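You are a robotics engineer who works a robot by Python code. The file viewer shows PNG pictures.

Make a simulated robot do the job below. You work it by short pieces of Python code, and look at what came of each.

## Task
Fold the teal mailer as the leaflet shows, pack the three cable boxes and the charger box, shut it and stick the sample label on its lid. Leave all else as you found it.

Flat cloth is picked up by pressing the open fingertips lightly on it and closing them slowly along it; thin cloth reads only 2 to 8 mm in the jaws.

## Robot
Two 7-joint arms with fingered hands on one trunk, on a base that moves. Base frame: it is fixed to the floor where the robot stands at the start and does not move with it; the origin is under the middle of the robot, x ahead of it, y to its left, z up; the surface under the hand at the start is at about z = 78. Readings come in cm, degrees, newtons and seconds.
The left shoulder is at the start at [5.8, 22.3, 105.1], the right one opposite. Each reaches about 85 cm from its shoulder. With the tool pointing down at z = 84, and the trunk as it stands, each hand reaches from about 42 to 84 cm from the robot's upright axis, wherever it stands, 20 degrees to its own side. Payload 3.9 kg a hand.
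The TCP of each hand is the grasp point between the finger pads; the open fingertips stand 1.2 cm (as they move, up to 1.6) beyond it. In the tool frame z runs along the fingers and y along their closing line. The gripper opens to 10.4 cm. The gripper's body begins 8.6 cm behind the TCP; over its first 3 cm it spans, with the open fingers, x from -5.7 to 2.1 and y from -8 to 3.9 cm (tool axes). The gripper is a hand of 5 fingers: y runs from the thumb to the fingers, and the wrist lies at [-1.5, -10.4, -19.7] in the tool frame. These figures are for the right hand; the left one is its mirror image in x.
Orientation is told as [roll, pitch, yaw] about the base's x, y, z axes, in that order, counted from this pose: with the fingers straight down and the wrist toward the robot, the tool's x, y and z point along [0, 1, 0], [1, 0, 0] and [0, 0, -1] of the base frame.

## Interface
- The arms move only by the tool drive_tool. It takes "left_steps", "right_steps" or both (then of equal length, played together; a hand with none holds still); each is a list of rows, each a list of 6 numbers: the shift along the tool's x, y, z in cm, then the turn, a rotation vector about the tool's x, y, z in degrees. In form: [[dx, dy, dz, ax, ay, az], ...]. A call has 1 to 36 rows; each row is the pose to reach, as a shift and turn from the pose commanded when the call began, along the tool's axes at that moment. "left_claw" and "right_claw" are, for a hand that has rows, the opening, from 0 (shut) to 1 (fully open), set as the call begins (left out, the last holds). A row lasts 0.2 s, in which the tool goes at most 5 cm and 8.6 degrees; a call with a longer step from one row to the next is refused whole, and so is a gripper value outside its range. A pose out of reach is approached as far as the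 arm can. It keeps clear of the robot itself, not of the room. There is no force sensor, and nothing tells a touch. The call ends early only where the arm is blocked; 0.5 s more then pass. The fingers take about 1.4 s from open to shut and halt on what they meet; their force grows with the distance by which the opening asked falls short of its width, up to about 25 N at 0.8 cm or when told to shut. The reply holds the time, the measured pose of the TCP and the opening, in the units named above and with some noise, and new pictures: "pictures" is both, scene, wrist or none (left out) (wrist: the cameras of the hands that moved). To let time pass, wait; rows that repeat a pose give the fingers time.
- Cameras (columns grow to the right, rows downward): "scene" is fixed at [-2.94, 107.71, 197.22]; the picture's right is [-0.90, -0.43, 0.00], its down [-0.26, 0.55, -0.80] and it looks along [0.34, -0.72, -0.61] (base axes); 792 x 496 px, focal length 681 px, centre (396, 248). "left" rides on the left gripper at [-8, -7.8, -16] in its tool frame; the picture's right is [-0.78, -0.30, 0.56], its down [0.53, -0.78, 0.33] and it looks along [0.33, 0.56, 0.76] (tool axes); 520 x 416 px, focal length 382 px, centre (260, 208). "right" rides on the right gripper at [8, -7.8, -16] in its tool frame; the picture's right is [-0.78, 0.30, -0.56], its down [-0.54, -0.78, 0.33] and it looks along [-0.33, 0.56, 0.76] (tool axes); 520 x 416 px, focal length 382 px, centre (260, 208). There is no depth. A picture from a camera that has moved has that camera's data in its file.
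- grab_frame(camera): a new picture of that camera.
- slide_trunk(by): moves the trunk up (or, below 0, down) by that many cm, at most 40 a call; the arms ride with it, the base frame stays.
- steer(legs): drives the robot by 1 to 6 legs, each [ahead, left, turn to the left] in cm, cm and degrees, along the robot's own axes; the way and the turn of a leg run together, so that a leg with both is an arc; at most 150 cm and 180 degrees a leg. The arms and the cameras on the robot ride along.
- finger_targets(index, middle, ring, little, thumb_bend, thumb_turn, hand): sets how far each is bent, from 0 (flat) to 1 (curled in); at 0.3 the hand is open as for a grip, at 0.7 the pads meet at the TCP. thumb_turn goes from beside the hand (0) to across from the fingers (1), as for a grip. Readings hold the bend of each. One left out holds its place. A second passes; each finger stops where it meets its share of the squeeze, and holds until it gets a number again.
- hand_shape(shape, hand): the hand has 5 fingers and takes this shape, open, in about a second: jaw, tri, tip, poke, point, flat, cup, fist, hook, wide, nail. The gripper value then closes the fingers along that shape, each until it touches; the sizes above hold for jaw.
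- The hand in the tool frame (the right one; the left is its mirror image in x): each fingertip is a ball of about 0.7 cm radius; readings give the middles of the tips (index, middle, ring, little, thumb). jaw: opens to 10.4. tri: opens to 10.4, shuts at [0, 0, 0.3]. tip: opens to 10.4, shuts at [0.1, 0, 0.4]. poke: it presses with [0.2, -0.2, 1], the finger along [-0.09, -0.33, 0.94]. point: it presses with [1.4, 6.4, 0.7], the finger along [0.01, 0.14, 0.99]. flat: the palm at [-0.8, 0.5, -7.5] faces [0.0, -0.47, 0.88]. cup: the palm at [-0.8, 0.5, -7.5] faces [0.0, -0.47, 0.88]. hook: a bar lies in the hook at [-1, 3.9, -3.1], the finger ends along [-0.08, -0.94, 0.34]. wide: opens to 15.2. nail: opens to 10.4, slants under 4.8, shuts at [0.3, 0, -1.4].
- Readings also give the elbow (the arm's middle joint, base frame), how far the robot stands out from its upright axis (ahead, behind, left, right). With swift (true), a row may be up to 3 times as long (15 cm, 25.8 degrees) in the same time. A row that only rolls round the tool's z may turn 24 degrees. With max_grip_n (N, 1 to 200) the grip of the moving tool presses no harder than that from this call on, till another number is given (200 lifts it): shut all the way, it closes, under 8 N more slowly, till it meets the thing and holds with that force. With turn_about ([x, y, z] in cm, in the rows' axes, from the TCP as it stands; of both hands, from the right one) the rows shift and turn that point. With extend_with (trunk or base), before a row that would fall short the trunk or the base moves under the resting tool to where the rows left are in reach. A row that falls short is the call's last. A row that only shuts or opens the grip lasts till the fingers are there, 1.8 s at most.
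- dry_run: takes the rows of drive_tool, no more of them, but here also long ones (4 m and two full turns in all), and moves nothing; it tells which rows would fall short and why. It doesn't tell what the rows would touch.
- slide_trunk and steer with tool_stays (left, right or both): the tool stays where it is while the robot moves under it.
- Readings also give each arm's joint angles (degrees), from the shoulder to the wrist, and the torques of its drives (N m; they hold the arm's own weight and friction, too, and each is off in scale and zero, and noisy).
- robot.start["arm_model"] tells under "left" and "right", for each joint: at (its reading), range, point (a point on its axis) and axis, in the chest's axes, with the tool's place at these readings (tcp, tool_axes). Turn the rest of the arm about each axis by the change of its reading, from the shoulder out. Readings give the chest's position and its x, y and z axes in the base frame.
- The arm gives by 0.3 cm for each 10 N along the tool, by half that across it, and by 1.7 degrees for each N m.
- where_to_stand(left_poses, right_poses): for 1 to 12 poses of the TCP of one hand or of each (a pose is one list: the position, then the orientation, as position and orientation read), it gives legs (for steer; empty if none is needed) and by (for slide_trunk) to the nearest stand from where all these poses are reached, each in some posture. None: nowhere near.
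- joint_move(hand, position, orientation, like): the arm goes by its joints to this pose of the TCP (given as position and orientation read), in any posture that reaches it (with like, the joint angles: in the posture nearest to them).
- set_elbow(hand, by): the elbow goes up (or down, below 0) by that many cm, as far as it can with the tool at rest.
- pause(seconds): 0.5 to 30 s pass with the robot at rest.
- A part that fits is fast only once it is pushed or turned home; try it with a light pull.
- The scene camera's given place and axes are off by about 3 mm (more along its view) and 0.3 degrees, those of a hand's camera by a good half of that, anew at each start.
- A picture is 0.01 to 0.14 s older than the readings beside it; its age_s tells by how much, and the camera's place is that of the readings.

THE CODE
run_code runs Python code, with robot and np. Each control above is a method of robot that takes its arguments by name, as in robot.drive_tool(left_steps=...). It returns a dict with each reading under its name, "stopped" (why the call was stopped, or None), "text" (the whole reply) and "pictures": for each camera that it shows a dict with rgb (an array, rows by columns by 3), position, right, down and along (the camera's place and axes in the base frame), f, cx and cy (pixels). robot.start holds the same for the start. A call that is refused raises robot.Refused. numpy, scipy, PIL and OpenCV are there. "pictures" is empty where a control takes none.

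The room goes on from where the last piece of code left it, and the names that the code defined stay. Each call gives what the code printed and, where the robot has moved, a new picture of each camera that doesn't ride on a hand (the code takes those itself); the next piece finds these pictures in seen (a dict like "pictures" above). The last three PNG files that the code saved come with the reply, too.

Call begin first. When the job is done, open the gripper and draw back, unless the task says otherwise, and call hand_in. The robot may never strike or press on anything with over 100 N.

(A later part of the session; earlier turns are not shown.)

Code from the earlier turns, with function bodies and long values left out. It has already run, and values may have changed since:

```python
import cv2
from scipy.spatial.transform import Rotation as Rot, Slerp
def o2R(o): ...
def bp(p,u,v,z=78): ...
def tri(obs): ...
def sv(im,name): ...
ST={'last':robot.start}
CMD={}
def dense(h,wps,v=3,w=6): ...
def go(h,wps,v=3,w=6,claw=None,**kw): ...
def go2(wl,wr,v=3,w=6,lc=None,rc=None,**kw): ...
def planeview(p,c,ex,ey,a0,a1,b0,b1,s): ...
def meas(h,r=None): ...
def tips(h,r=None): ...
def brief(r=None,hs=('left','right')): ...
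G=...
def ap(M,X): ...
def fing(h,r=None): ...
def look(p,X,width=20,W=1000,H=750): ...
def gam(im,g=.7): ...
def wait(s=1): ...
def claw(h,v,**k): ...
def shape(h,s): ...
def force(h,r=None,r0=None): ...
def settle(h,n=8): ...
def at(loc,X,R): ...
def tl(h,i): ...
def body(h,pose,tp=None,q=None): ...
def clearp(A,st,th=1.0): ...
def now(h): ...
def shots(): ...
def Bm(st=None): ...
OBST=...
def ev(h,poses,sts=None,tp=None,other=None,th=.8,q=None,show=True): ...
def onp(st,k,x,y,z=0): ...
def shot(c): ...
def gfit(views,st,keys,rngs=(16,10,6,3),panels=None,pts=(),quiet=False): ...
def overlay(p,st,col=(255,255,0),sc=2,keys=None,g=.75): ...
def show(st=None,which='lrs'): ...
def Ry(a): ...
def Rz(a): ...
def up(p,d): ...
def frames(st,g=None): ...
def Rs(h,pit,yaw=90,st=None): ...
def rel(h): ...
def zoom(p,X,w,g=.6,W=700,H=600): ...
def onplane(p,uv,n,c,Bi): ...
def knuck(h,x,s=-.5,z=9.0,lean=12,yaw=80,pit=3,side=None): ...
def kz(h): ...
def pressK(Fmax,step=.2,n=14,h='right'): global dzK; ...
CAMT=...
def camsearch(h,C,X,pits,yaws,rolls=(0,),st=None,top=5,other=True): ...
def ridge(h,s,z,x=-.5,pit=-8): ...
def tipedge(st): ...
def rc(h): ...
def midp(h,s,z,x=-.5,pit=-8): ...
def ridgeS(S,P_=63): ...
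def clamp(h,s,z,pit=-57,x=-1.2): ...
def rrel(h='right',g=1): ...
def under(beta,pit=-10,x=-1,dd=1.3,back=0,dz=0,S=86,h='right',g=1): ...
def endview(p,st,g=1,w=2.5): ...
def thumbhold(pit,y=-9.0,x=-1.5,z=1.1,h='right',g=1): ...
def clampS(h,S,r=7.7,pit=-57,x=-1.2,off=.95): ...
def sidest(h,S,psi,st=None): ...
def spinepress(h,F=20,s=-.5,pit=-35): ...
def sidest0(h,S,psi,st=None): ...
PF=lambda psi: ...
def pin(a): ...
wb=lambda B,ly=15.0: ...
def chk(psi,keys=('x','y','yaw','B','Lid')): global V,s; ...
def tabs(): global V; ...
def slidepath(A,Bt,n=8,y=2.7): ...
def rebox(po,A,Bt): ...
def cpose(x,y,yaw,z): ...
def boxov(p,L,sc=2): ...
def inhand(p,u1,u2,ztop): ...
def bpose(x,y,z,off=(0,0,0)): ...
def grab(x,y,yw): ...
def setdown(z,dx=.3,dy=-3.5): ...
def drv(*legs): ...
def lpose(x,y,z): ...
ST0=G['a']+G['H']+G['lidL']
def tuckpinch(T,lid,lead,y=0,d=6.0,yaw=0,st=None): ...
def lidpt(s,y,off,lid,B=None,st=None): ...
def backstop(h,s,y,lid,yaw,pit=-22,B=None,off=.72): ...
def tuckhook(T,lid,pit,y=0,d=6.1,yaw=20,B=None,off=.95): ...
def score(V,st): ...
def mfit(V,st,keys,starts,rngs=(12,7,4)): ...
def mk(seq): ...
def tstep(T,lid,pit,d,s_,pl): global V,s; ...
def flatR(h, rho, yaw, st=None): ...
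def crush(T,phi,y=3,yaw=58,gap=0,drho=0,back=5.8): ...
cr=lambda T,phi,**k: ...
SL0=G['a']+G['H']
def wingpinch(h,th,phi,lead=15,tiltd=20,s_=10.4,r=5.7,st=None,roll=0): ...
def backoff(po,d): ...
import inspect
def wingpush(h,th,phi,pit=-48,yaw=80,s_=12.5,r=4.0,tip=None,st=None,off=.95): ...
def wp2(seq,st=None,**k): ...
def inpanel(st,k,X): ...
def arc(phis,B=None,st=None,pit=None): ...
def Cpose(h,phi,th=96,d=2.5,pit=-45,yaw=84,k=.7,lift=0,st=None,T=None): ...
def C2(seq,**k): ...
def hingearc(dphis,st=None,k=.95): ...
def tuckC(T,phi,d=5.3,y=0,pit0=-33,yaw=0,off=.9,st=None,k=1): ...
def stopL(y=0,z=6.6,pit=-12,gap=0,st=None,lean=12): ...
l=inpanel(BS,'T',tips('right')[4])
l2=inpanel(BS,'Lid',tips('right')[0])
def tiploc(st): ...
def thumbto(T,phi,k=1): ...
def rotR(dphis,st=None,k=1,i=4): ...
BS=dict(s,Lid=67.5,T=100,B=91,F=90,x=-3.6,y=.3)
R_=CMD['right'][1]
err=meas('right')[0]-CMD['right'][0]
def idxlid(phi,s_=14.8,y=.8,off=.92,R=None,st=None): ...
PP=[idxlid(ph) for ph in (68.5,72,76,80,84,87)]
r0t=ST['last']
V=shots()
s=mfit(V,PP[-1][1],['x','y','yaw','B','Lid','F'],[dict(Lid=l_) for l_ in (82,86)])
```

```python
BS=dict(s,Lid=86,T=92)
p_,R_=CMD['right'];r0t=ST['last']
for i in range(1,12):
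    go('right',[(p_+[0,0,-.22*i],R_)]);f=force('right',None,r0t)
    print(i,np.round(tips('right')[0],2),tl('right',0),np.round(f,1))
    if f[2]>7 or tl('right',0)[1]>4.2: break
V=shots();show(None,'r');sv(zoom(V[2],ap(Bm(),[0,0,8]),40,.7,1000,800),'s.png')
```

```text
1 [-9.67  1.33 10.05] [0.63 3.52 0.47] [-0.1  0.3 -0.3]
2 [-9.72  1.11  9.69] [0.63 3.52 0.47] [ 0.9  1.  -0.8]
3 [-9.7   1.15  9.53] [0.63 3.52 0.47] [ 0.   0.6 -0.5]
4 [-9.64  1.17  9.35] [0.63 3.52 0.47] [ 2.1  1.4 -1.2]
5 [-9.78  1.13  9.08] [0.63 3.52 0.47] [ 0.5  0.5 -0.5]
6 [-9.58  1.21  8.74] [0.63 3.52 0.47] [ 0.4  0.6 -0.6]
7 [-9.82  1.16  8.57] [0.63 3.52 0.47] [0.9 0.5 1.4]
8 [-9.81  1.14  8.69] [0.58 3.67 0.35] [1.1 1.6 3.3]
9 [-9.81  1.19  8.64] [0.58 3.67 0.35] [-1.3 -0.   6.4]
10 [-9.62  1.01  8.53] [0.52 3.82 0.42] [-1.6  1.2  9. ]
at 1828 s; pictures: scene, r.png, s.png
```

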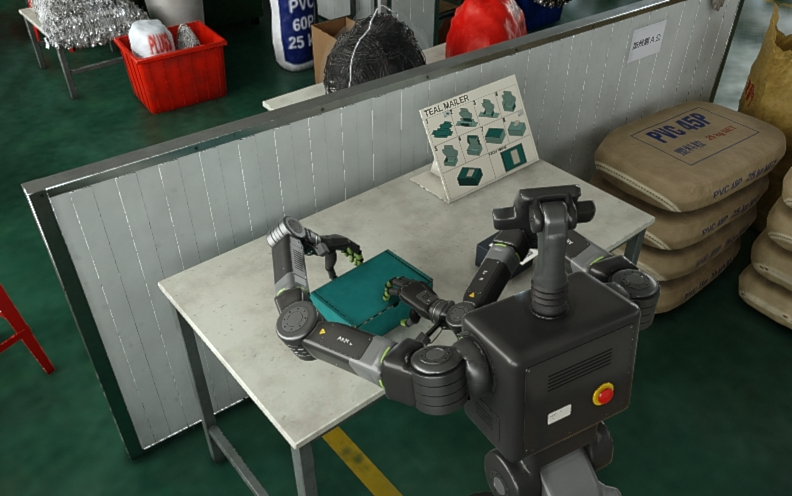

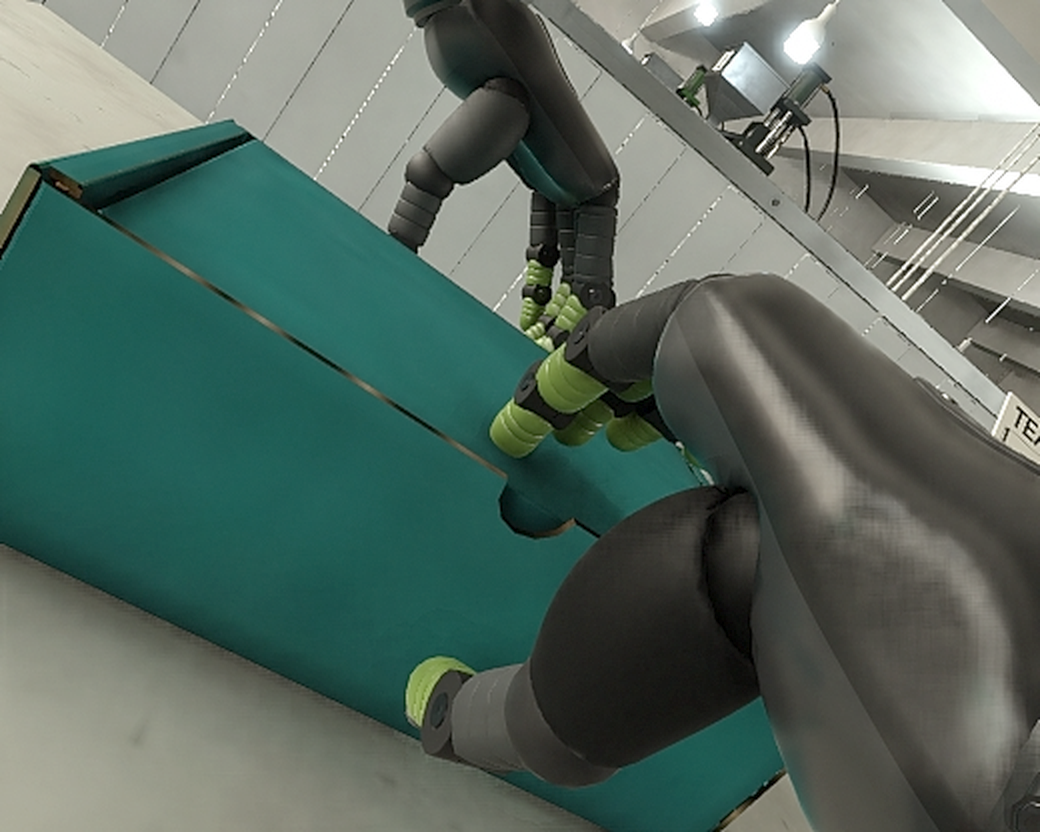

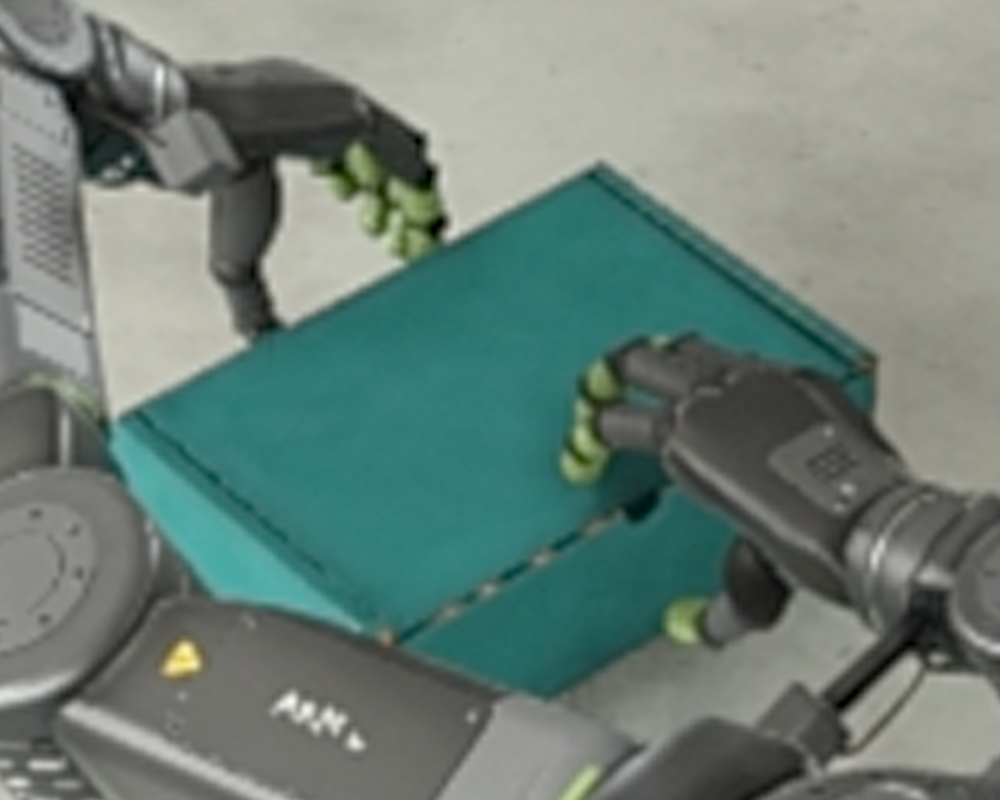

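```python
go('right',[up(CMD['right'],.2)]);go('left',[up(CMD['left'],[1.5,0,0])],v=.5);wait(8)
go('right',[up(CMD['right'],[0,0,1.2])],v=.15);go('right',[up(CMD['right'],[0,0,2.5])],v=.4);wait(3)
V=shots();show(None,'lr');sv(zoom(V[2],ap(Bm(),[0,0,8]),40,.7,1000,800),'s.png');brief()
```

```text
t=1844.1 
 l p=[7.24 0.5  7.04] o=[-12.3 -11.3 -85.1] op=6.09 err=[ 0.05  0.14 -0.05] aerr=0.2 j=[ 85  25 -62  42 112 -79 -57] el=[-16  27  22]
 r p=[-12.8    0.53  10.1 ] o=[  0.1 -37.1  -0.1] op=5.25 err=[0.15 0.11 0.33] aerr=0.1 j=[ 101    5 -109  123   10  -99  110] el=[-28 -29  29]
at 1844 s; pictures: scene, l.png, r.png, s.png
```

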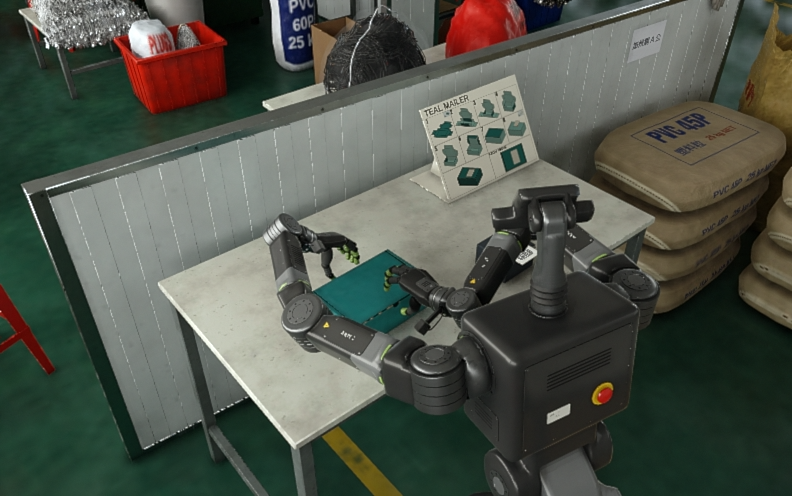

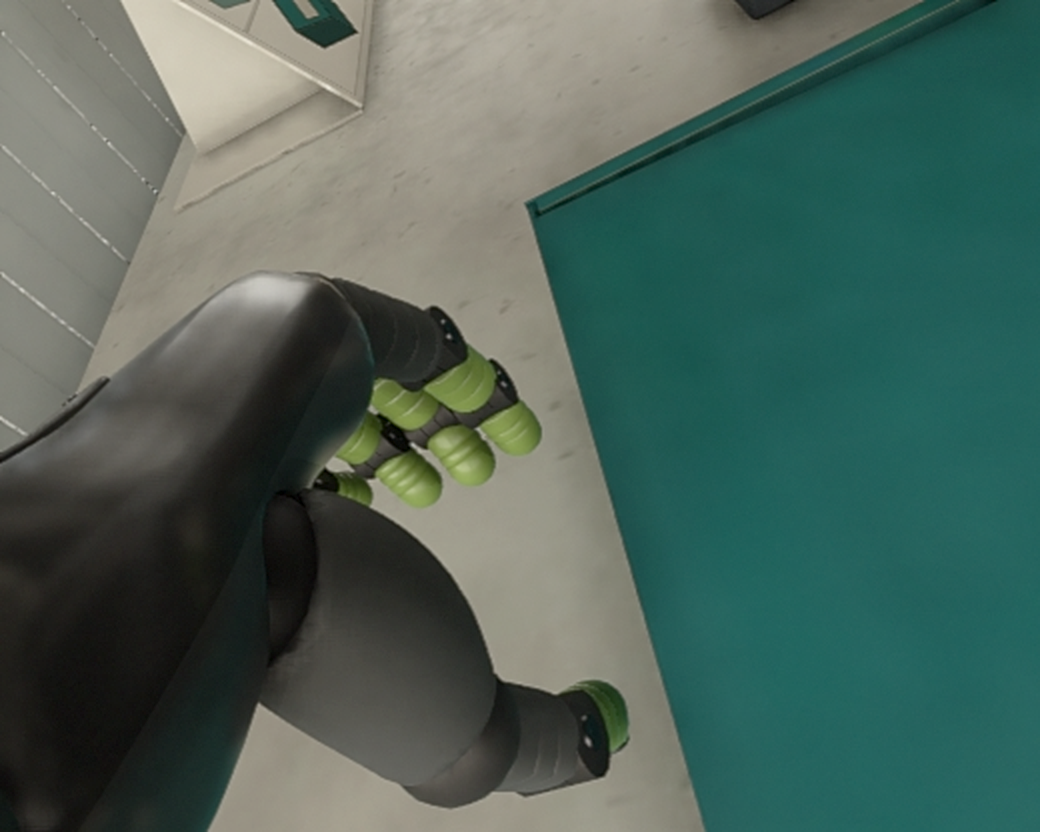

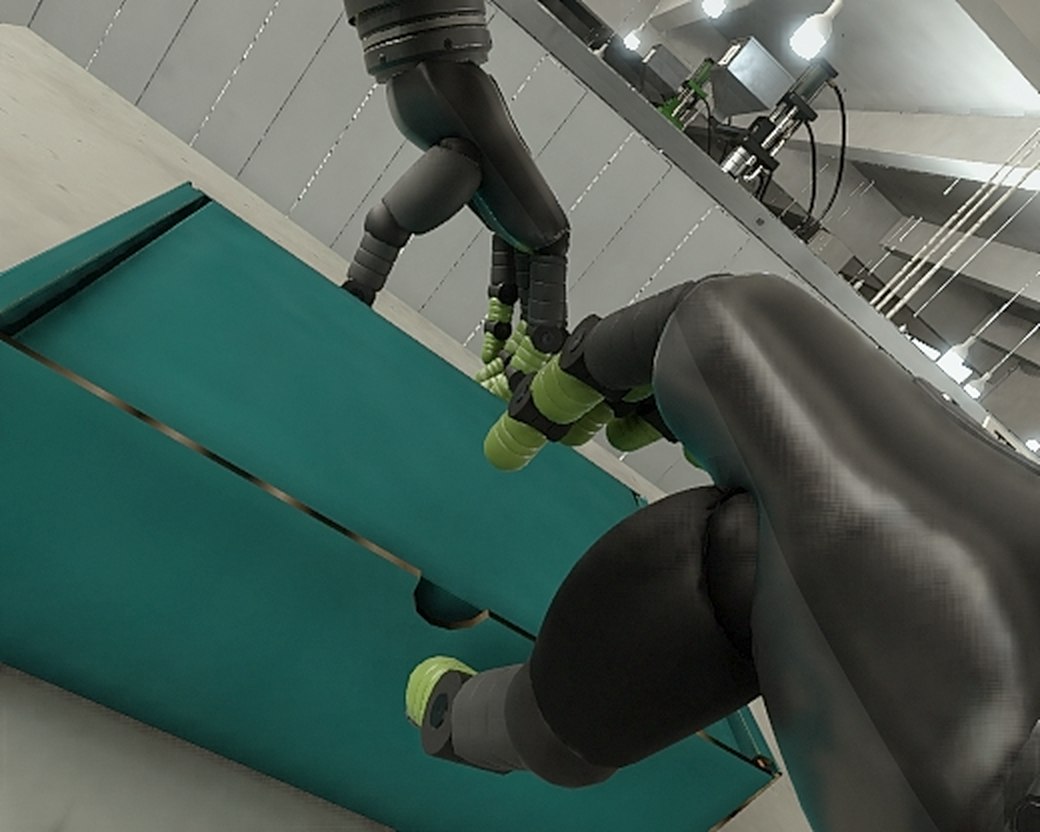

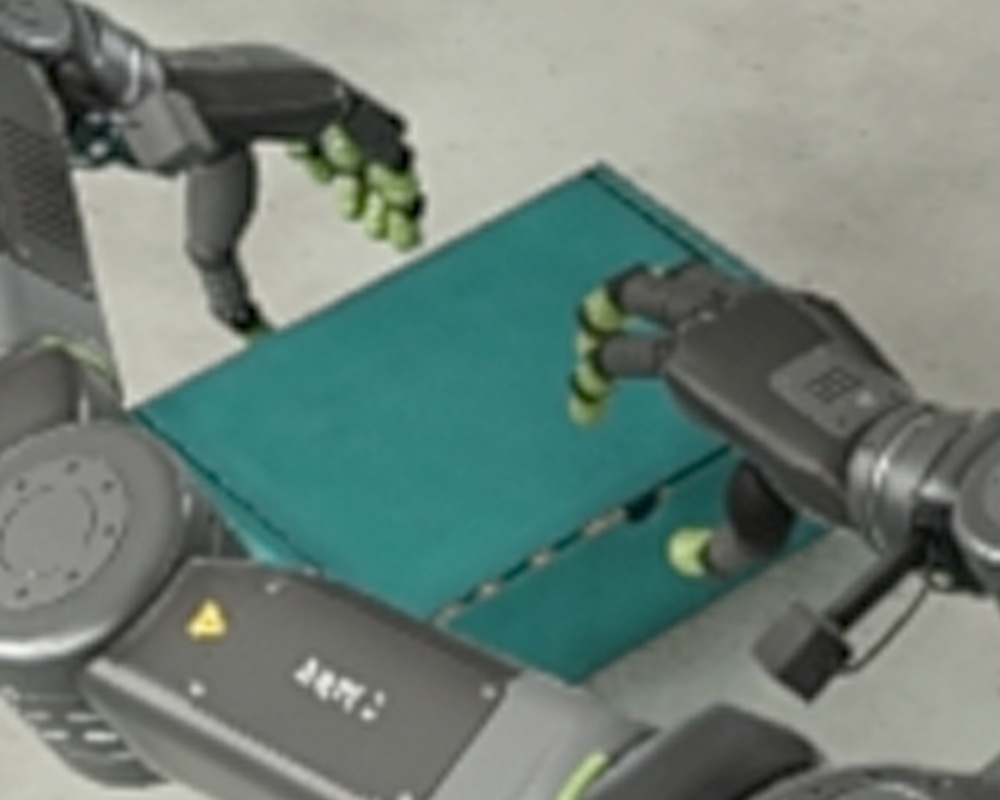

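```python
go2([up(CMD['left'],[0,0,7]),(np.array([-2,14,26.]),Rs('left',-15,65))],[up(CMD['right'],[0,0,7]),(np.array([-8,-10,25.]),Rs('right',-25,15))],v=1.5,w=4);brief()
V=shots();BS=gfit(V,dict(BS,Lid=91.3,T=88,B=90),['x','y','yaw','B','F']);show(BS,'s')
sv(zoom(V[2],[-17,-39,8],26,.8,1000,800),'a.png')
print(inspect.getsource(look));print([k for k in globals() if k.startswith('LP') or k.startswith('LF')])
import os;print(os.listdir('.'))
```

```text
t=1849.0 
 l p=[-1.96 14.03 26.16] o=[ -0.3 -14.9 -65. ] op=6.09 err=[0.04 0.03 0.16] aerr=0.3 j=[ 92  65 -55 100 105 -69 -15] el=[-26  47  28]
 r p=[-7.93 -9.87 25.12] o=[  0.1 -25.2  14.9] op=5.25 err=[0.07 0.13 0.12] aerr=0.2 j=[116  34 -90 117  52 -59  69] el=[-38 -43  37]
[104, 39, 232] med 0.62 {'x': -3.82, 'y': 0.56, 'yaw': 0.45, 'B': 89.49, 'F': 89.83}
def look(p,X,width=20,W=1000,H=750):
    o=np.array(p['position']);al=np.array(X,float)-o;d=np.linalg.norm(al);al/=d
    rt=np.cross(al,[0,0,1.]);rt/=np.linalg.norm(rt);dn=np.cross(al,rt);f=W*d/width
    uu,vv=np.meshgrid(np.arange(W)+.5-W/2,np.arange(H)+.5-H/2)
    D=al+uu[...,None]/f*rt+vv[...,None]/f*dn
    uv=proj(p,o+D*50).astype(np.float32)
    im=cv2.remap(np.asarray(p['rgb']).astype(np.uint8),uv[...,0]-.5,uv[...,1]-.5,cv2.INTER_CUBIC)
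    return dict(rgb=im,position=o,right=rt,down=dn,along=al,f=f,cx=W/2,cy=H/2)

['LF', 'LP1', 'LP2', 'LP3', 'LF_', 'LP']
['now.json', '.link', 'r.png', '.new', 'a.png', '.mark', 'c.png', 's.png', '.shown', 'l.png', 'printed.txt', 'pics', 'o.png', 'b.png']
at 1849 s; pictures: scene, s.png, a.png
```

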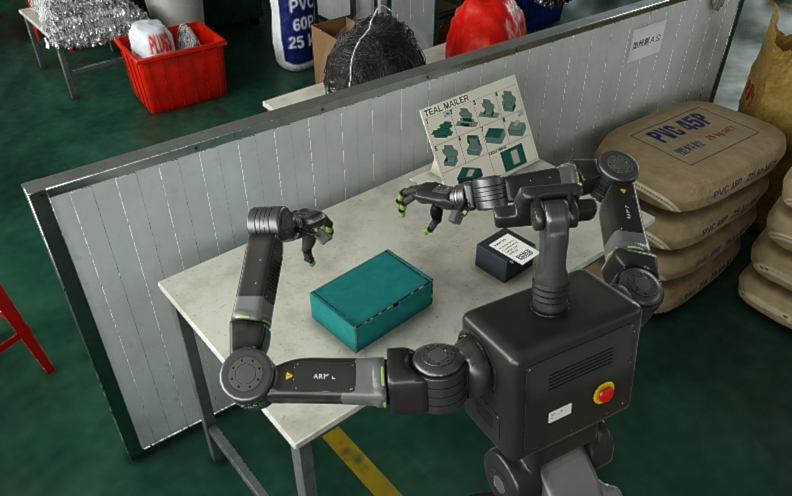

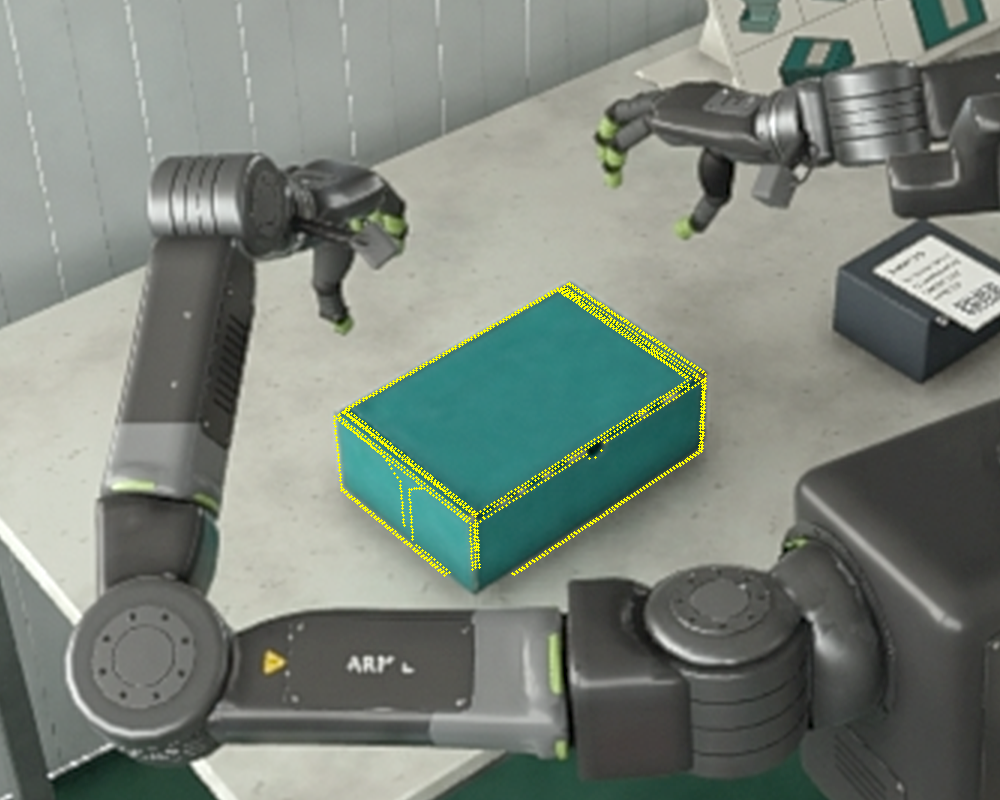

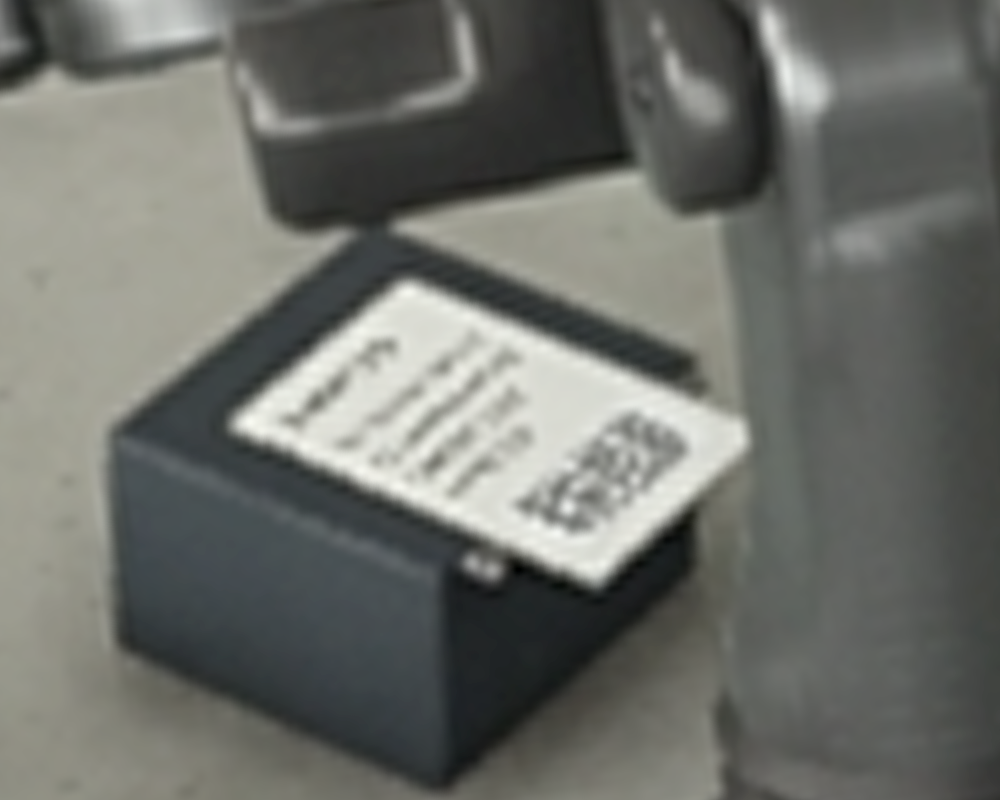

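```python
S_=V[2]
for u,v in [(652,338),(700,330),(745,305),(758,300),(752,320),(792,335),(600,290)]:
    print((u,v),'floor',np.round(bp(S_,u,v,-78)),'at z=-40',np.round(bp(S_,u,v,-40)))
for u,v in [(597,150),(640,215),(700,200),(785,150)]: print((u,v),'z=0',np.round(bp(S_,u,v,0)),'z=-20',np.round(bp(S_,u,v,-20)))
print({k:v for k,v in ST['last'].items() if 'out' in k or 'chest' in k or 'trunk' in k})
lk=look(S_,[-17,-39,8],26,1000,800)
for u,v in [(228,422),(410,278),(760,430),(597,588),(110,432),(445,565),(370,228),(700,362)]: print((u,v),np.round(bp(lk,u,v,8.5),1))
for u,v in [(118,645),(445,790),(695,570)]: print((u,v),np.round(bp(lk,u,v,0),1))
print(OBST)
```

```text
(652, 338) floor [ -28. -126.  -78.] at z=-40 [-42. -86. -40.]
(700, 330) floor [ -39. -145.  -78.] at z=-40 [ -51. -101.  -40.]
(745, 305) floor [ -44. -173.  -78.] at z=-40 [ -56. -124.  -40.]
(758, 300) floor [ -47. -181.  -78.] at z=-40 [ -57. -130.  -40.]
(752, 320) floor [ -51. -167.  -78.] at z=-40 [ -61. -118.  -40.]
(792, 335) floor [ -66. -170.  -78.] at z=-40 [ -73. -121.  -40.]
(600, 290) floor [   3. -136.  -78.] at z=-40 [-17. -94. -40.]
(597, 150) z=0 [   5. -113.    0.] z=-20 [  23. -146.  -20.]
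(640, 215) z=0 [-27. -88.   0.] z=-20 [ -14. -117.  -20.]
(700, 200) z=0 [ -35. -109.    0.] z=-20 [ -24. -142.  -20.]
(785, 150) z=0 [ -40. -161.    0.] z=-20 [ -29. -202.  -20.]
{"left joints allow a turn about the tool's z of": [140.0, -200.0], "right joints allow a turn about the tool's z of": [120.0, -210.0], 'trunk travel left (down, up)': [-18.3, 20.8], 'stands out': [59.9, 41.9, 58.8, 45.2], 'chest position': [8.56, 16.24, 107.09], 'chest axes': [[0.7935, -0.5901, -0.1491], [0.5966, 0.8025, -0.0011], [0.1203, -0.0881, 0.9888]]}
(228, 422) [-12.2 -33.7   8.5]
(410, 278) [-12.3 -41.5   8.5]
(760, 430) [-23.6 -41.2   8.5]
(597, 588) [-23.9 -33.4   8.5]
(110, 432) [ -9.9 -31.6   8.5]
(445, 565) [-20.2 -32.    8.5]
(370, 228) [-10.1 -42.8   8.5]
(700, 362) [-20.7 -42.8   8.5]
(118, 645) [ -8.8 -33.    0. ]
(445, 790) [-19.4 -33.1   0. ]
(695, 570) [-19.6 -44.5   0. ]
{'printer': ((-24, -46, 0), (-7.5, -32.5, 9)), 'leaf0': ((16.5, -95, 0), (38, -49, 6)), 'leaf1': ((19.44, -95, 6), (38, -49, 12)), 'leaf2': ((22.38, -95, 12), (38, -49, 18)), 'leaf3': ((25.32, -95, 18), (38, -49, 27))}
at 1849 s; pictures: none, as the robot has not moved
```

```python
drv((-69,-8,-5));brief()
OBST['printer']=((-20.5,-45,0),(-8.5,-32.5,8));OBST['label']=((-24,-43,6.5),(-11,-34,9))
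Xl=np.array([-17.5,-38.5,7.5])
camsearch('right',np.array([-22,-32,29.]),Xl,[-20,-10,0,10,20],[-30,-15,0,15,30,45],rolls=(-20,0,20),other=False)
print()
camsearch('left',np.array([-21,-16,14.]),Xl,[-50,-40,-30,-20],[-120,-105,-90,-75],rolls=(-20,0,20));
```

```text
robot at [-69.25  -7.93   0.  ] -5.099999999999998
[-69.25  -7.93  -5.1 ]
t=1851.4 
 l p=[-14.86  12.26  26.17] o=[ -0.2 -14.9 -55.6] op=6.11 err=[0. 0. 0.] aerr=0.0 j=[ 92  65 -55 100 105 -69 -15] el=[-44  41  28]
 r p=[-16.82 -12.22  25.22] o=[ -0.1 -25.   24.5] op=5.25 err=[0. 0. 0.] aerr=0.0 j=[116  34 -90 117  52 -59  69] el=[-41 -50  37]
(43.7, -20, 10, 30, array([ 43., 288.]), np.float64(6.1), array([-10.7, -40.5,  15.5]), array([107.,  47., -89.,  88.,  76., -71.,  -0.]), array([-45., -55.,  32.]), array([-19., -39.,  36.]))
(42.6, 0, 0, 0, array([158., 337.]), np.float64(2.3), array([-14.2, -40. ,  13. ]), array([101.,  57., -86., 101.,  68., -67.,  43.]), array([-49., -59.,  30.]), array([-25., -41.,  33.]))
(39.0, -20, 20, 45, array([ 64., 259.]), np.float64(6.1), array([-10.6, -39. ,  14.8]), array([107.,  41., -90.,  81.,  83., -76., -19.]), array([-42., -53.,  32.]), array([-17., -38.,  36.]))
(37.8, -20, 10, 15, array([ 62., 251.]), np.float64(6.1), array([-13.3, -43.1,  15.5]), array([108.,  51., -90.,  93.,  70., -77.,  16.]), array([-46., -57.,  32.]), array([-21., -40.,  36.]))
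(36.5, 0, 0, -15, array([149., 300.]), np.float64(3.3), array([-16.5, -41.7,  13. ]), array([101.,  60., -86., 108.,  62., -76.,  60.]), array([-50., -59.,  30.]), array([-27., -40.,  33.]))

(29.0, 20, -40, -90, array([435., 107.]), np.float64(6.1), array([ -8. , -29.9,   9.6]), array([ 68.,   6., -56.,  66.,  95., -31., -61.]), array([-33.,  13.,  13.]), array([-13., -10.,  17.]))
(24.9, 0, -50, -75, array([463., 178.]), np.float64(6.1), array([ -8.8, -30.6,   9.7]), array([ 61.,   2., -45.,  63., 102., -34., -63.]), array([-35.,  11.,  10.]), array([-13.,  -9.,  14.]))
(21.6, 20, -40, -105, array([361., 188.]), np.float64(5.0), array([-12. , -32.8,   9.6]), array([ 67.,  -1., -48.,  57., 104., -48., -79.]), array([-34.,   9.,  13.]), array([-12., -12.,  17.]))
at 1851 s; pictures: scene
```

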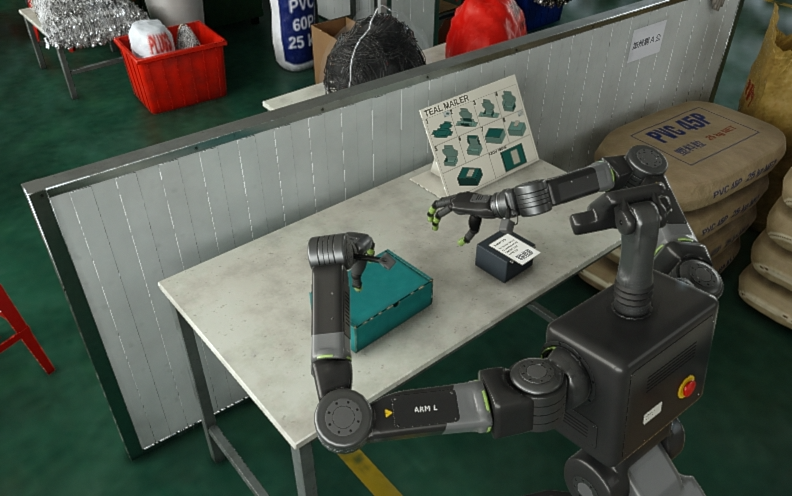

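```python
def campose(h,C,o): R=o2R(o);return (np.array(C,float)-R@CAMT[h][0],R)
c1=campose('right',[-21,-35,30],[-8,0,0]);c2=campose('right',[-39,-33,14],[0,-55,0])
print(c1[0],c2[0])
w1=[(c1[0]+[-2,4,8],c1[1]),c1]
ev('right',dense('right',w1,5,15),BS,th=2)
go('right',w1,v=2,w=5);A1v=shot('right');sv(overlay(A1v,None),'a.png');sv(zoom(A1v,Xl,18,.9,1000,1000),'b.png')
w2=[(c2[0]+[-6,0,6],o2R([0,-35,0])),up(c2,[-4,0,1])]
ev('right',dense('right',w2,4,12),BS,th=3)
```

```text
[-13.2  -45.15  15.27] [-21.42 -41.    11.21]
  0 [109  39 -81 116  56 -67  60] e=0.0 |   
  1 [106  43 -75 115  60 -73  54] e=0.0 |   
  2 [104  46 -73 113  63 -77  49] e=0.0 |   
  3 [104  49 -72 109  66 -81  44] e=0.0 |   
  4 [104  52 -71 105  68 -84  40] e=0.0 |   
  5 [104  53 -72  99  68 -87  35] e=0.0 |   
  6 [ 99  55 -71  99  65 -82  33] e=0.0 |   
  7 [ 92  57 -70  97  62 -77  31] e=0.0 |   
  0 [101  67 -83 112  60 -66  43] e=0.0 |   
  1 [ 90  76 -74 125  50 -62  51] e=0.0 |   
  2 [ 80  84 -67 137  38 -56  62] e=0.0 |   
  3 [ 70  94 -65 144  18 -48  79] e=2.5 |   
  4 [ 58  92 -71 144 -17 -49 101] e=1.1 |   
  5 [ 45  87 -70 139 -46 -55 116] e=0.0 |  label/thumbtip:2.3
at 1856 s; pictures: scene, a.png, b.png
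```

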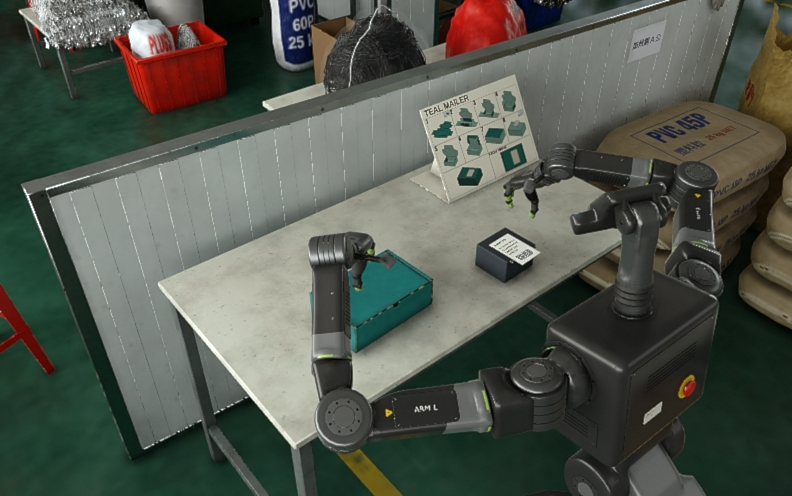

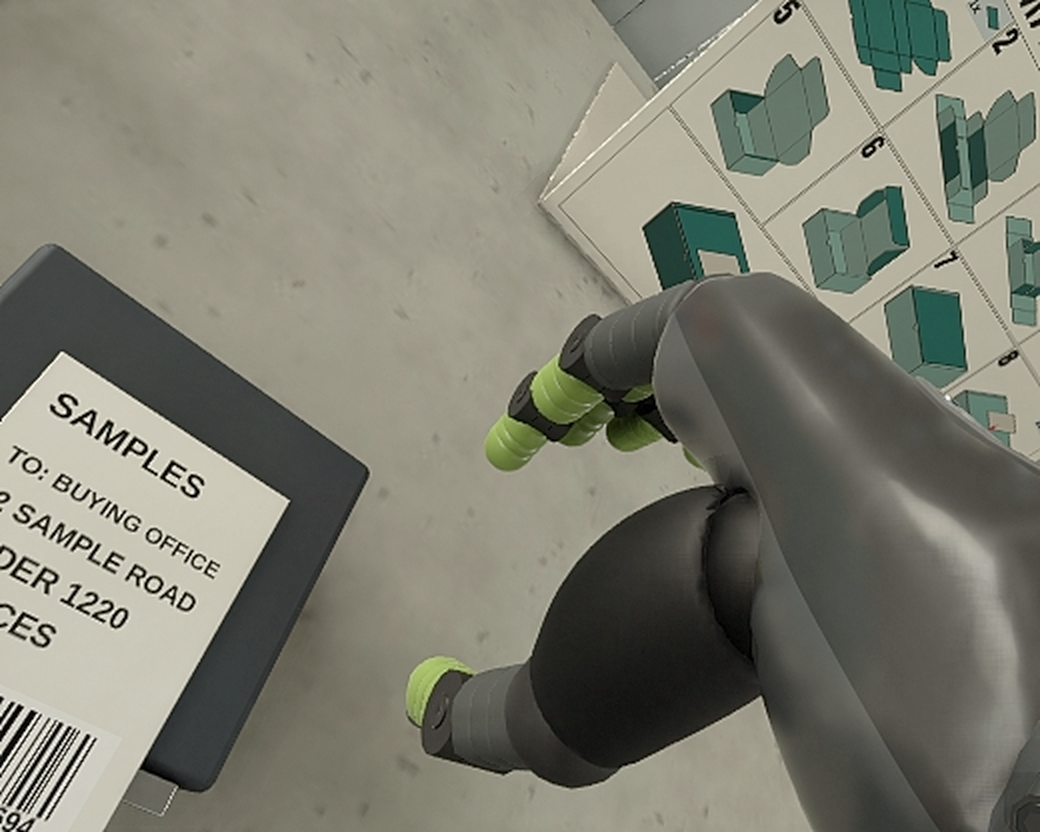

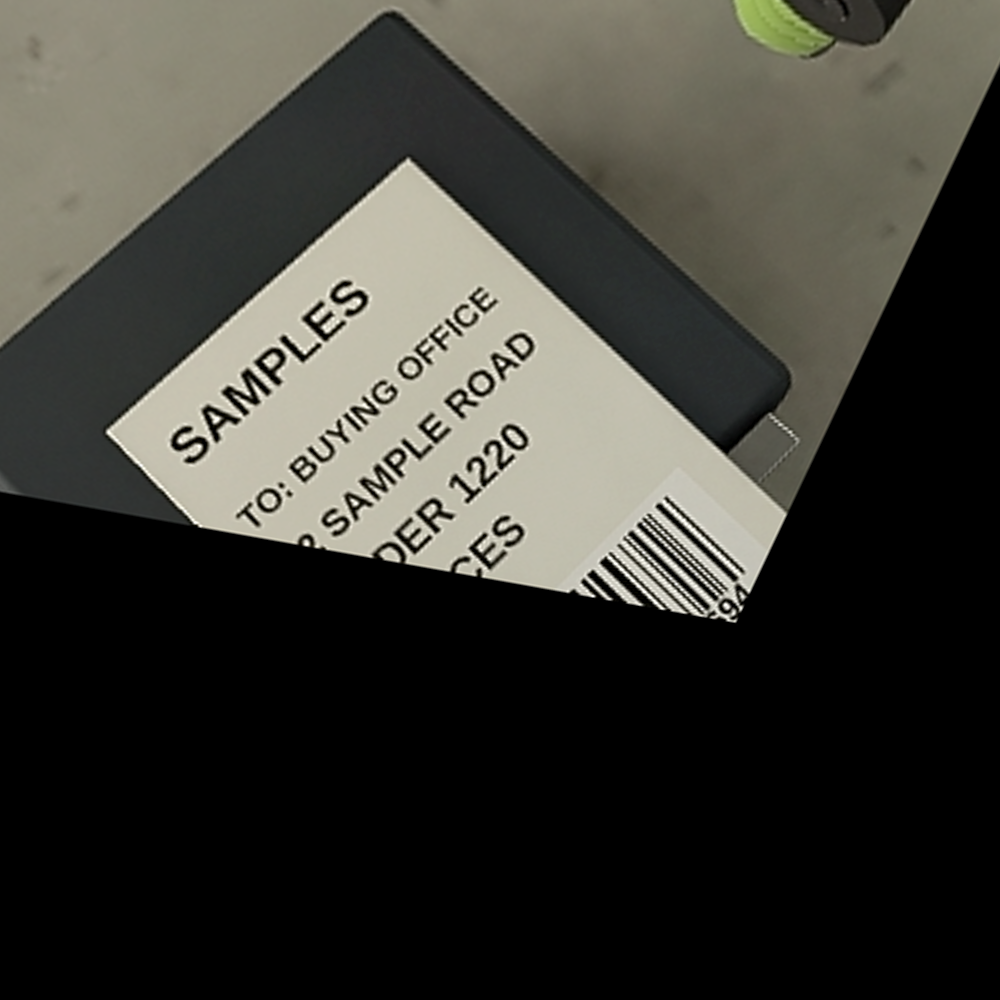

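```python
c3=campose('right',[-27,-31,29],[0,-3,0])
go('right',[c3],v=2,w=5);A2v=shot('right');sv(overlay(A2v,None),'a.png')
S_=shot('scene')
print(np.round(bp(S_,512,157,5)),np.round(bp(S_,470,177,4)))
for o in camsearch('right',np.array([-5,-52,24.]),np.array([20,-75,7.]),[-60,-45,-30,-15],[-60,-45,-30,-15,0],rolls=(-20,0,20),top=6): pass
```

```text
[ 17. -80.   5.] [ 19. -61.   4.]
(57.1, 20, -15, -60, array([176.,  69.]), np.float64(5.9), array([ -0.7, -63.5,   8.9]), array([ 87.,  48., -80.,  59.,  35., -54.,  87.]), array([-45., -56.,  25.]), array([-15., -55.,  24.]))
(56.1, 20, -30, -60, array([138., 166.]), np.float64(5.8), array([  1. , -66.6,  12.5]), array([ 85.,  47., -77.,  58.,  16., -50.,  93.]), array([-45., -55.,  24.]), array([-15., -55.,  23.]))
(55.4, 0, -45, -45, array([ 59., 228.]), np.float64(6.1), array([  1.2, -69.6,  18.2]), array([ 88.,  48., -78.,  57.,   2., -49.,  84.]), array([-45., -56.,  25.]), array([-15., -56.,  25.]))
(54.6, 20, -45, -60, array([ 92., 261.]), np.float64(5.5), array([  2.3, -68.7,  16.9]), array([ 83.,  47., -74.,  57.,  -5., -48., 100.]), array([-45., -55.,  23.]), array([-15., -55.,  22.]))
(54.3, 0, -30, -45, array([124., 137.]), np.float64(6.1), array([ -0.2, -68.1,  14. ]), array([ 91.,  47., -81.,  56.,  24., -52.,  71.]), array([-45., -55.,  26.]), array([-15., -56.,  26.]))
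(51.8, 0, -15, -45, array([186.,  47.]), np.float64(6.0), array([ -2.4, -65.9,  10.6]), array([ 93.,  47., -83.,  54.,  42., -57.,  60.]), array([-44., -55.,  27.]), array([-14., -56.,  27.]))
at 1858 s; pictures: scene, a.png
```

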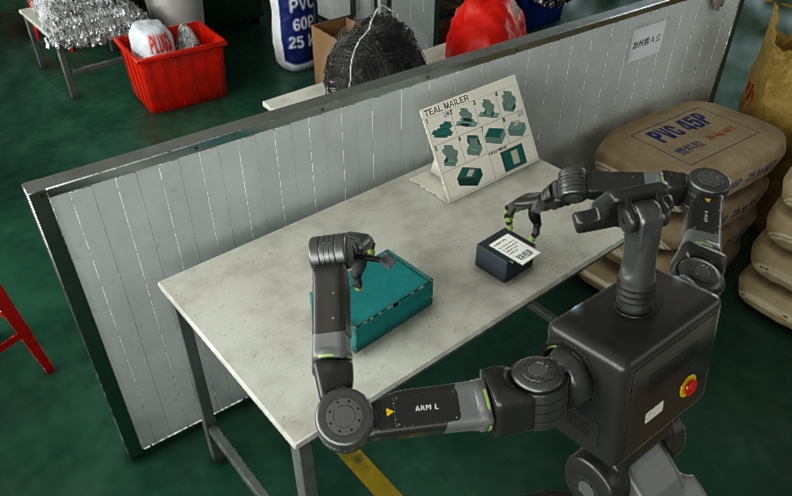

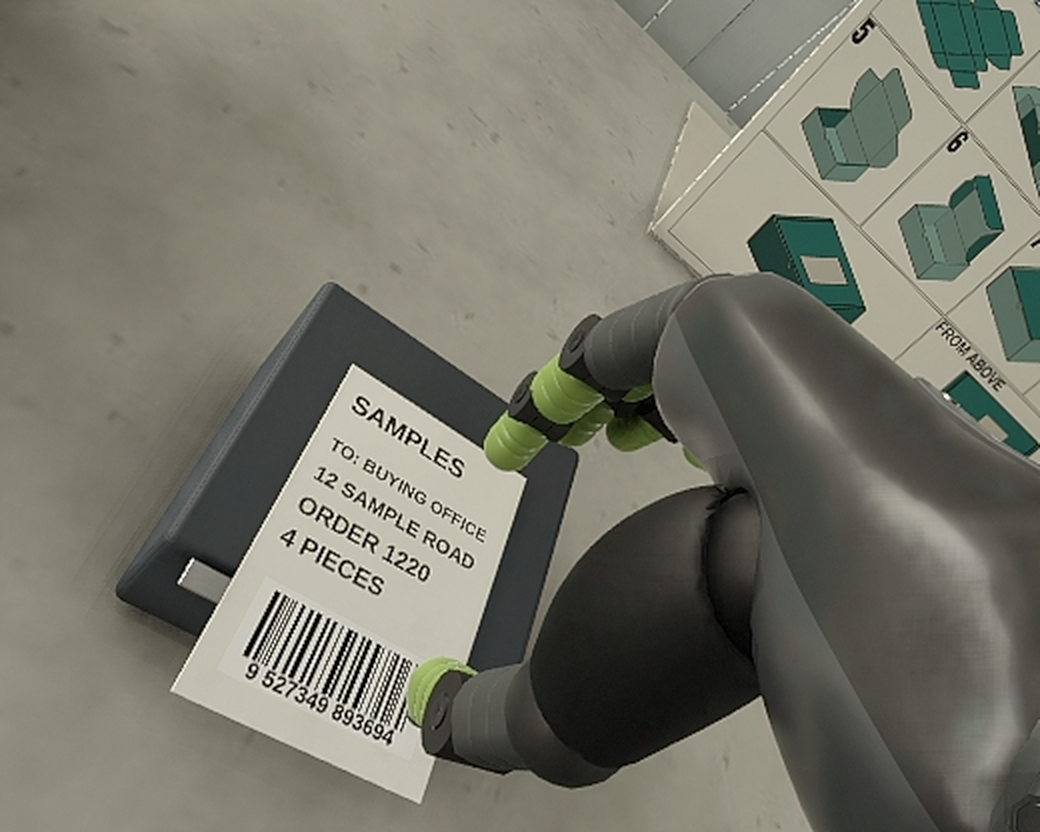

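```python
print(tri([(A1v,62/2,351/2),(A2v,353/2,364/2)]),tri([(A1v,290/2,501/2),(A2v,526/2,477/2)]))
for z in (7,7.5,8):
    Q=np.array([bp(A2v,u/2,v/2,z) for u,v in [(353,364),(526,477),(420,804),(170,689)]]);print(z,np.round(Q,2).tolist(),[round(float(np.linalg.norm(Q[i]-Q[(i+1)%4])),2) for i in range(4)])
c4=campose('right',[-5,-56,24],[0,-35,-40])
w=[up(CMD['right'],6),(c4[0]+[-3,3,4],c4[1]),c4];ev('right',dense('right',w,6,15),BS,th=4)
go('right',w,v=2,w=5);LV=shot('right');sv(overlay(LV,None),'a.png')
n_=np.array([-1,0,.49]);n_/=np.linalg.norm(n_);upv=np.array([.49,0,1]);upv/=np.linalg.norm(upv)
sv(gam(planeview(LV,np.array([17.2,-72,0.]),np.array([0,-1.,0]),upv,-22,22,-1,22,28),.85),'b.png')
```

```text
(array([-11.49, -34.39,   7.52]), [0.01617681128501793, 0.016176811285005286]) (array([-11.61, -42.  ,   7.62]), [0.027572990500672464, 0.02757299050067123])
7 [[-11.13, -34.49, 7.0], [-11.15, -42.29, 7.0], [-22.98, -42.19, 7.0], [-22.86, -34.33, 7.0]] [7.8, 11.83, 7.86, 11.73]
7.5 [[-11.48, -34.41, 7.5], [-11.51, -42.04, 7.5], [-23.07, -41.93, 7.5], [-22.95, -34.25, 7.5]] [7.63, 11.57, 7.68, 11.47]
8 [[-11.84, -34.33, 8.0], [-11.87, -41.78, 8.0], [-23.16, -41.68, 8.0], [-23.04, -34.17, 8.0]] [7.45, 11.3, 7.51, 11.2]
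  0 [106  62 -81 111  71 -74  46] e=0.0 |   
  1 [ 98  64 -75 107  62 -73  46] e=0.0 |   
  2 [ 92  64 -70 102  53 -71  46] e=0.0 |   
  3 [ 87  63 -66  96  45 -67  48] e=0.0 |   
  4 [ 83  60 -62  88  36 -63  50] e=0.0 |   
  5 [ 80  56 -58  77  26 -58  52] e=0.0 |   
  6 [ 79  50 -53  63  15 -52  55] e=0.0 |   
  7 [ 80  42 -50  44  12 -39  51] e=0.0 |
at 1863 s; pictures: scene, a.png, b.png
```

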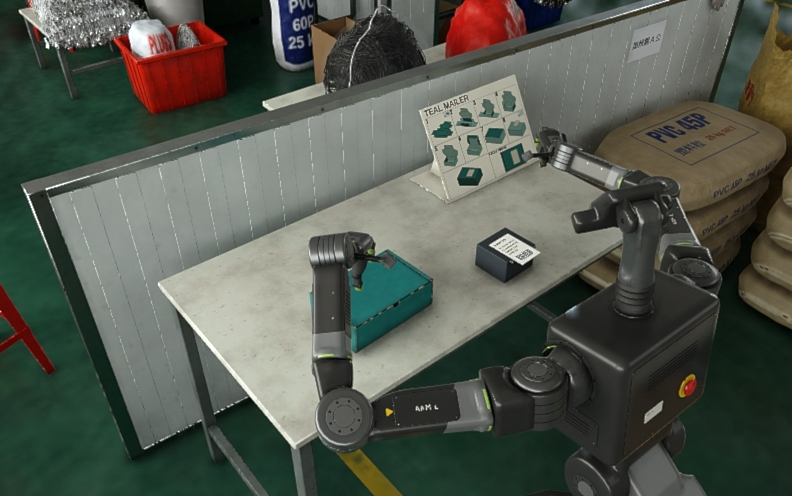

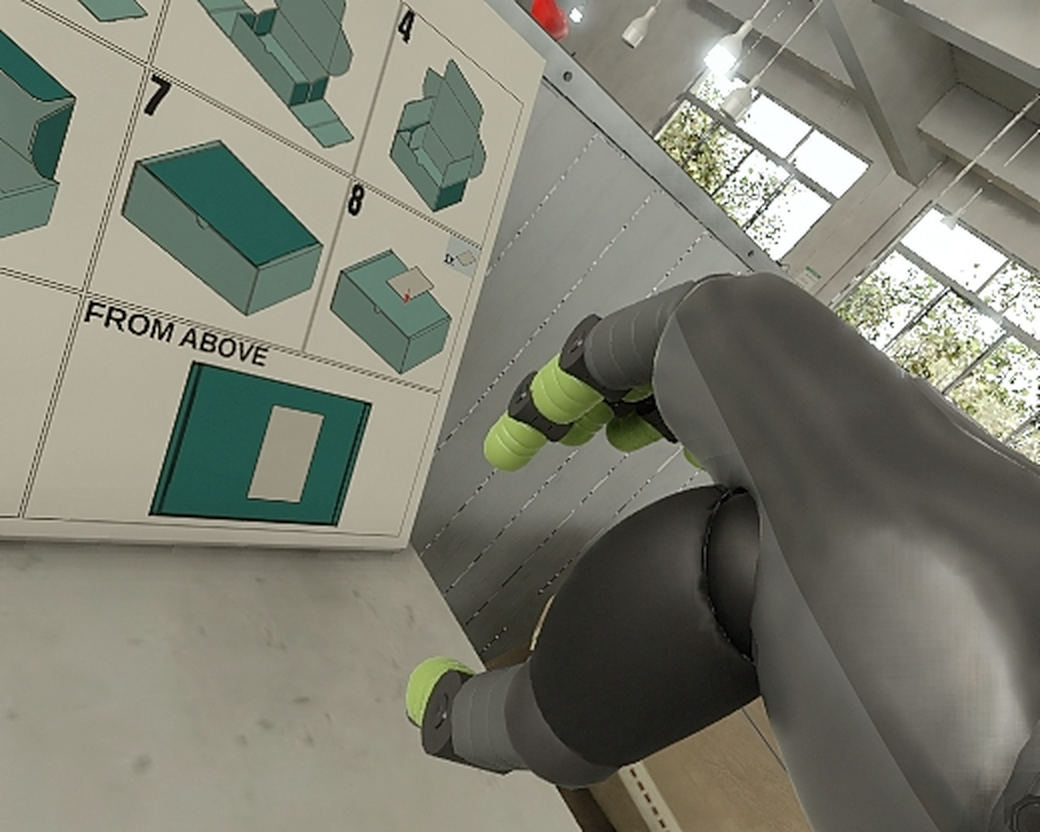

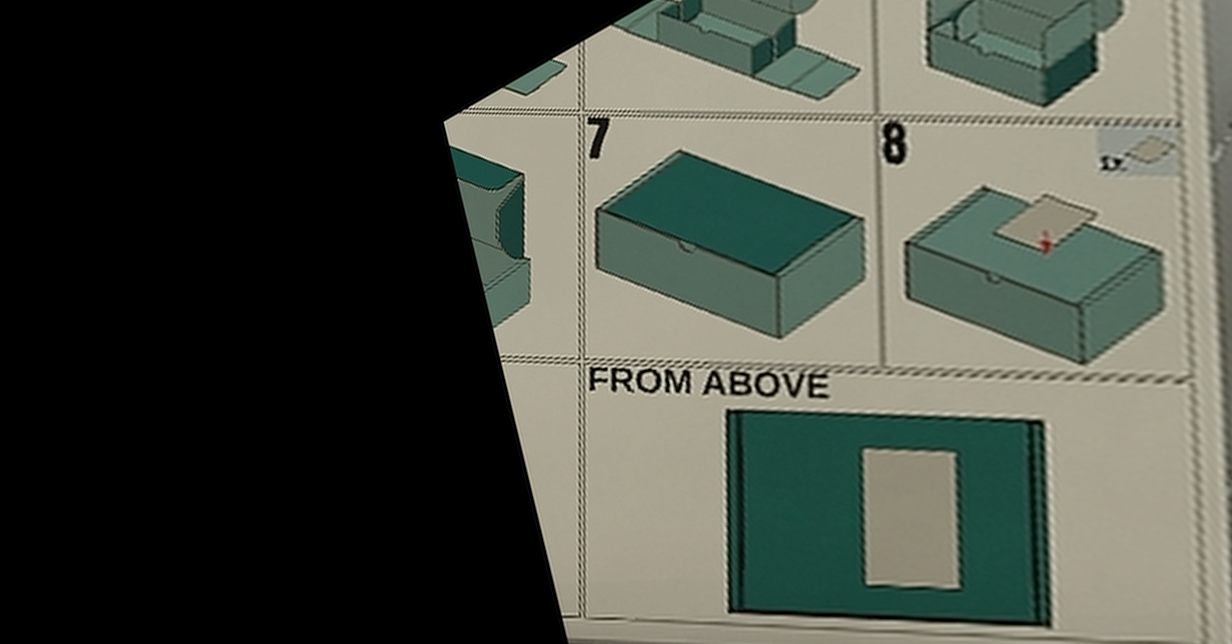

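```python
Hh=cv2.getPerspectiveTransform(np.float32([(192,362),(371,402),(338,525),(149,515)]),np.float32([(8.75,13.05),(8.75,-13.05),(-8.75,-13.05),(-8.75,13.05)]))
q=cv2.perspectiveTransform(np.float32([[(272,405),(324,413),(299,502),(248,498)]]),Hh)[0];print(q,q.mean(0))
go('right',[(c4[0]+[-5,6,6],c4[1]),(np.array([-16,-42,22.]),o2R([0,-30,0]))],v=2,w=5);brief()
shape('right','tri');claw('right',.35);settle('right');fing('right')
for k in ('TRI','PIN0'): print(k,globals()[k])
```

```text
[[ 5.74  1.85]
 [ 6.   -5.92]
 [-5.99 -5.79]
 [-6.    1.64]] [-0.06 -2.05]
t=1867.4 
 l p=[-14.8   12.22  26.16] o=[ -0.2 -14.8 -55.6] op=6.11 err=[ 0.07 -0.04 -0.01] aerr=0.1 j=[ 91  64 -54  99 105 -69 -15] el=[-44  40  28]
 r p=[-16.   -42.08  21.83] o=[ -0.2 -30.    0. ] op=5.25 err=[ 0.   -0.08 -0.17] aerr=0.2 j=[111  74 -95 122  42 -50  62] el=[-59 -63  31]
right tri op 3.54 bend [0.56, 0.56, 0.95, 0.96, 0.56, 1.0] tips [[0.98, 2.49, 0.42], [-0.86, 2.51, 0.36], [-2.52, -0.69, -5.51], [-3.55, -0.77, -6.2], [-0.04, -2.64, 0.28]]
TRI [[ 0.7   5.8   0.3 ]
 [-0.9   5.9   0.39]
 [-2.55 -0.68 -5.5 ]
 [-3.7  -0.9  -6.1 ]
 [ 0.   -5.9   0.2 ]]
PIN0 (array([-19.01,  23.63,   7.13]), array([[ 0.02,  1.  ,  0.  ],
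       [ 1.  , -0.02,  0.  ],
       [ 0.  ,  0.  , -1.  ]]))
at 1871 s; pictures: scene
```

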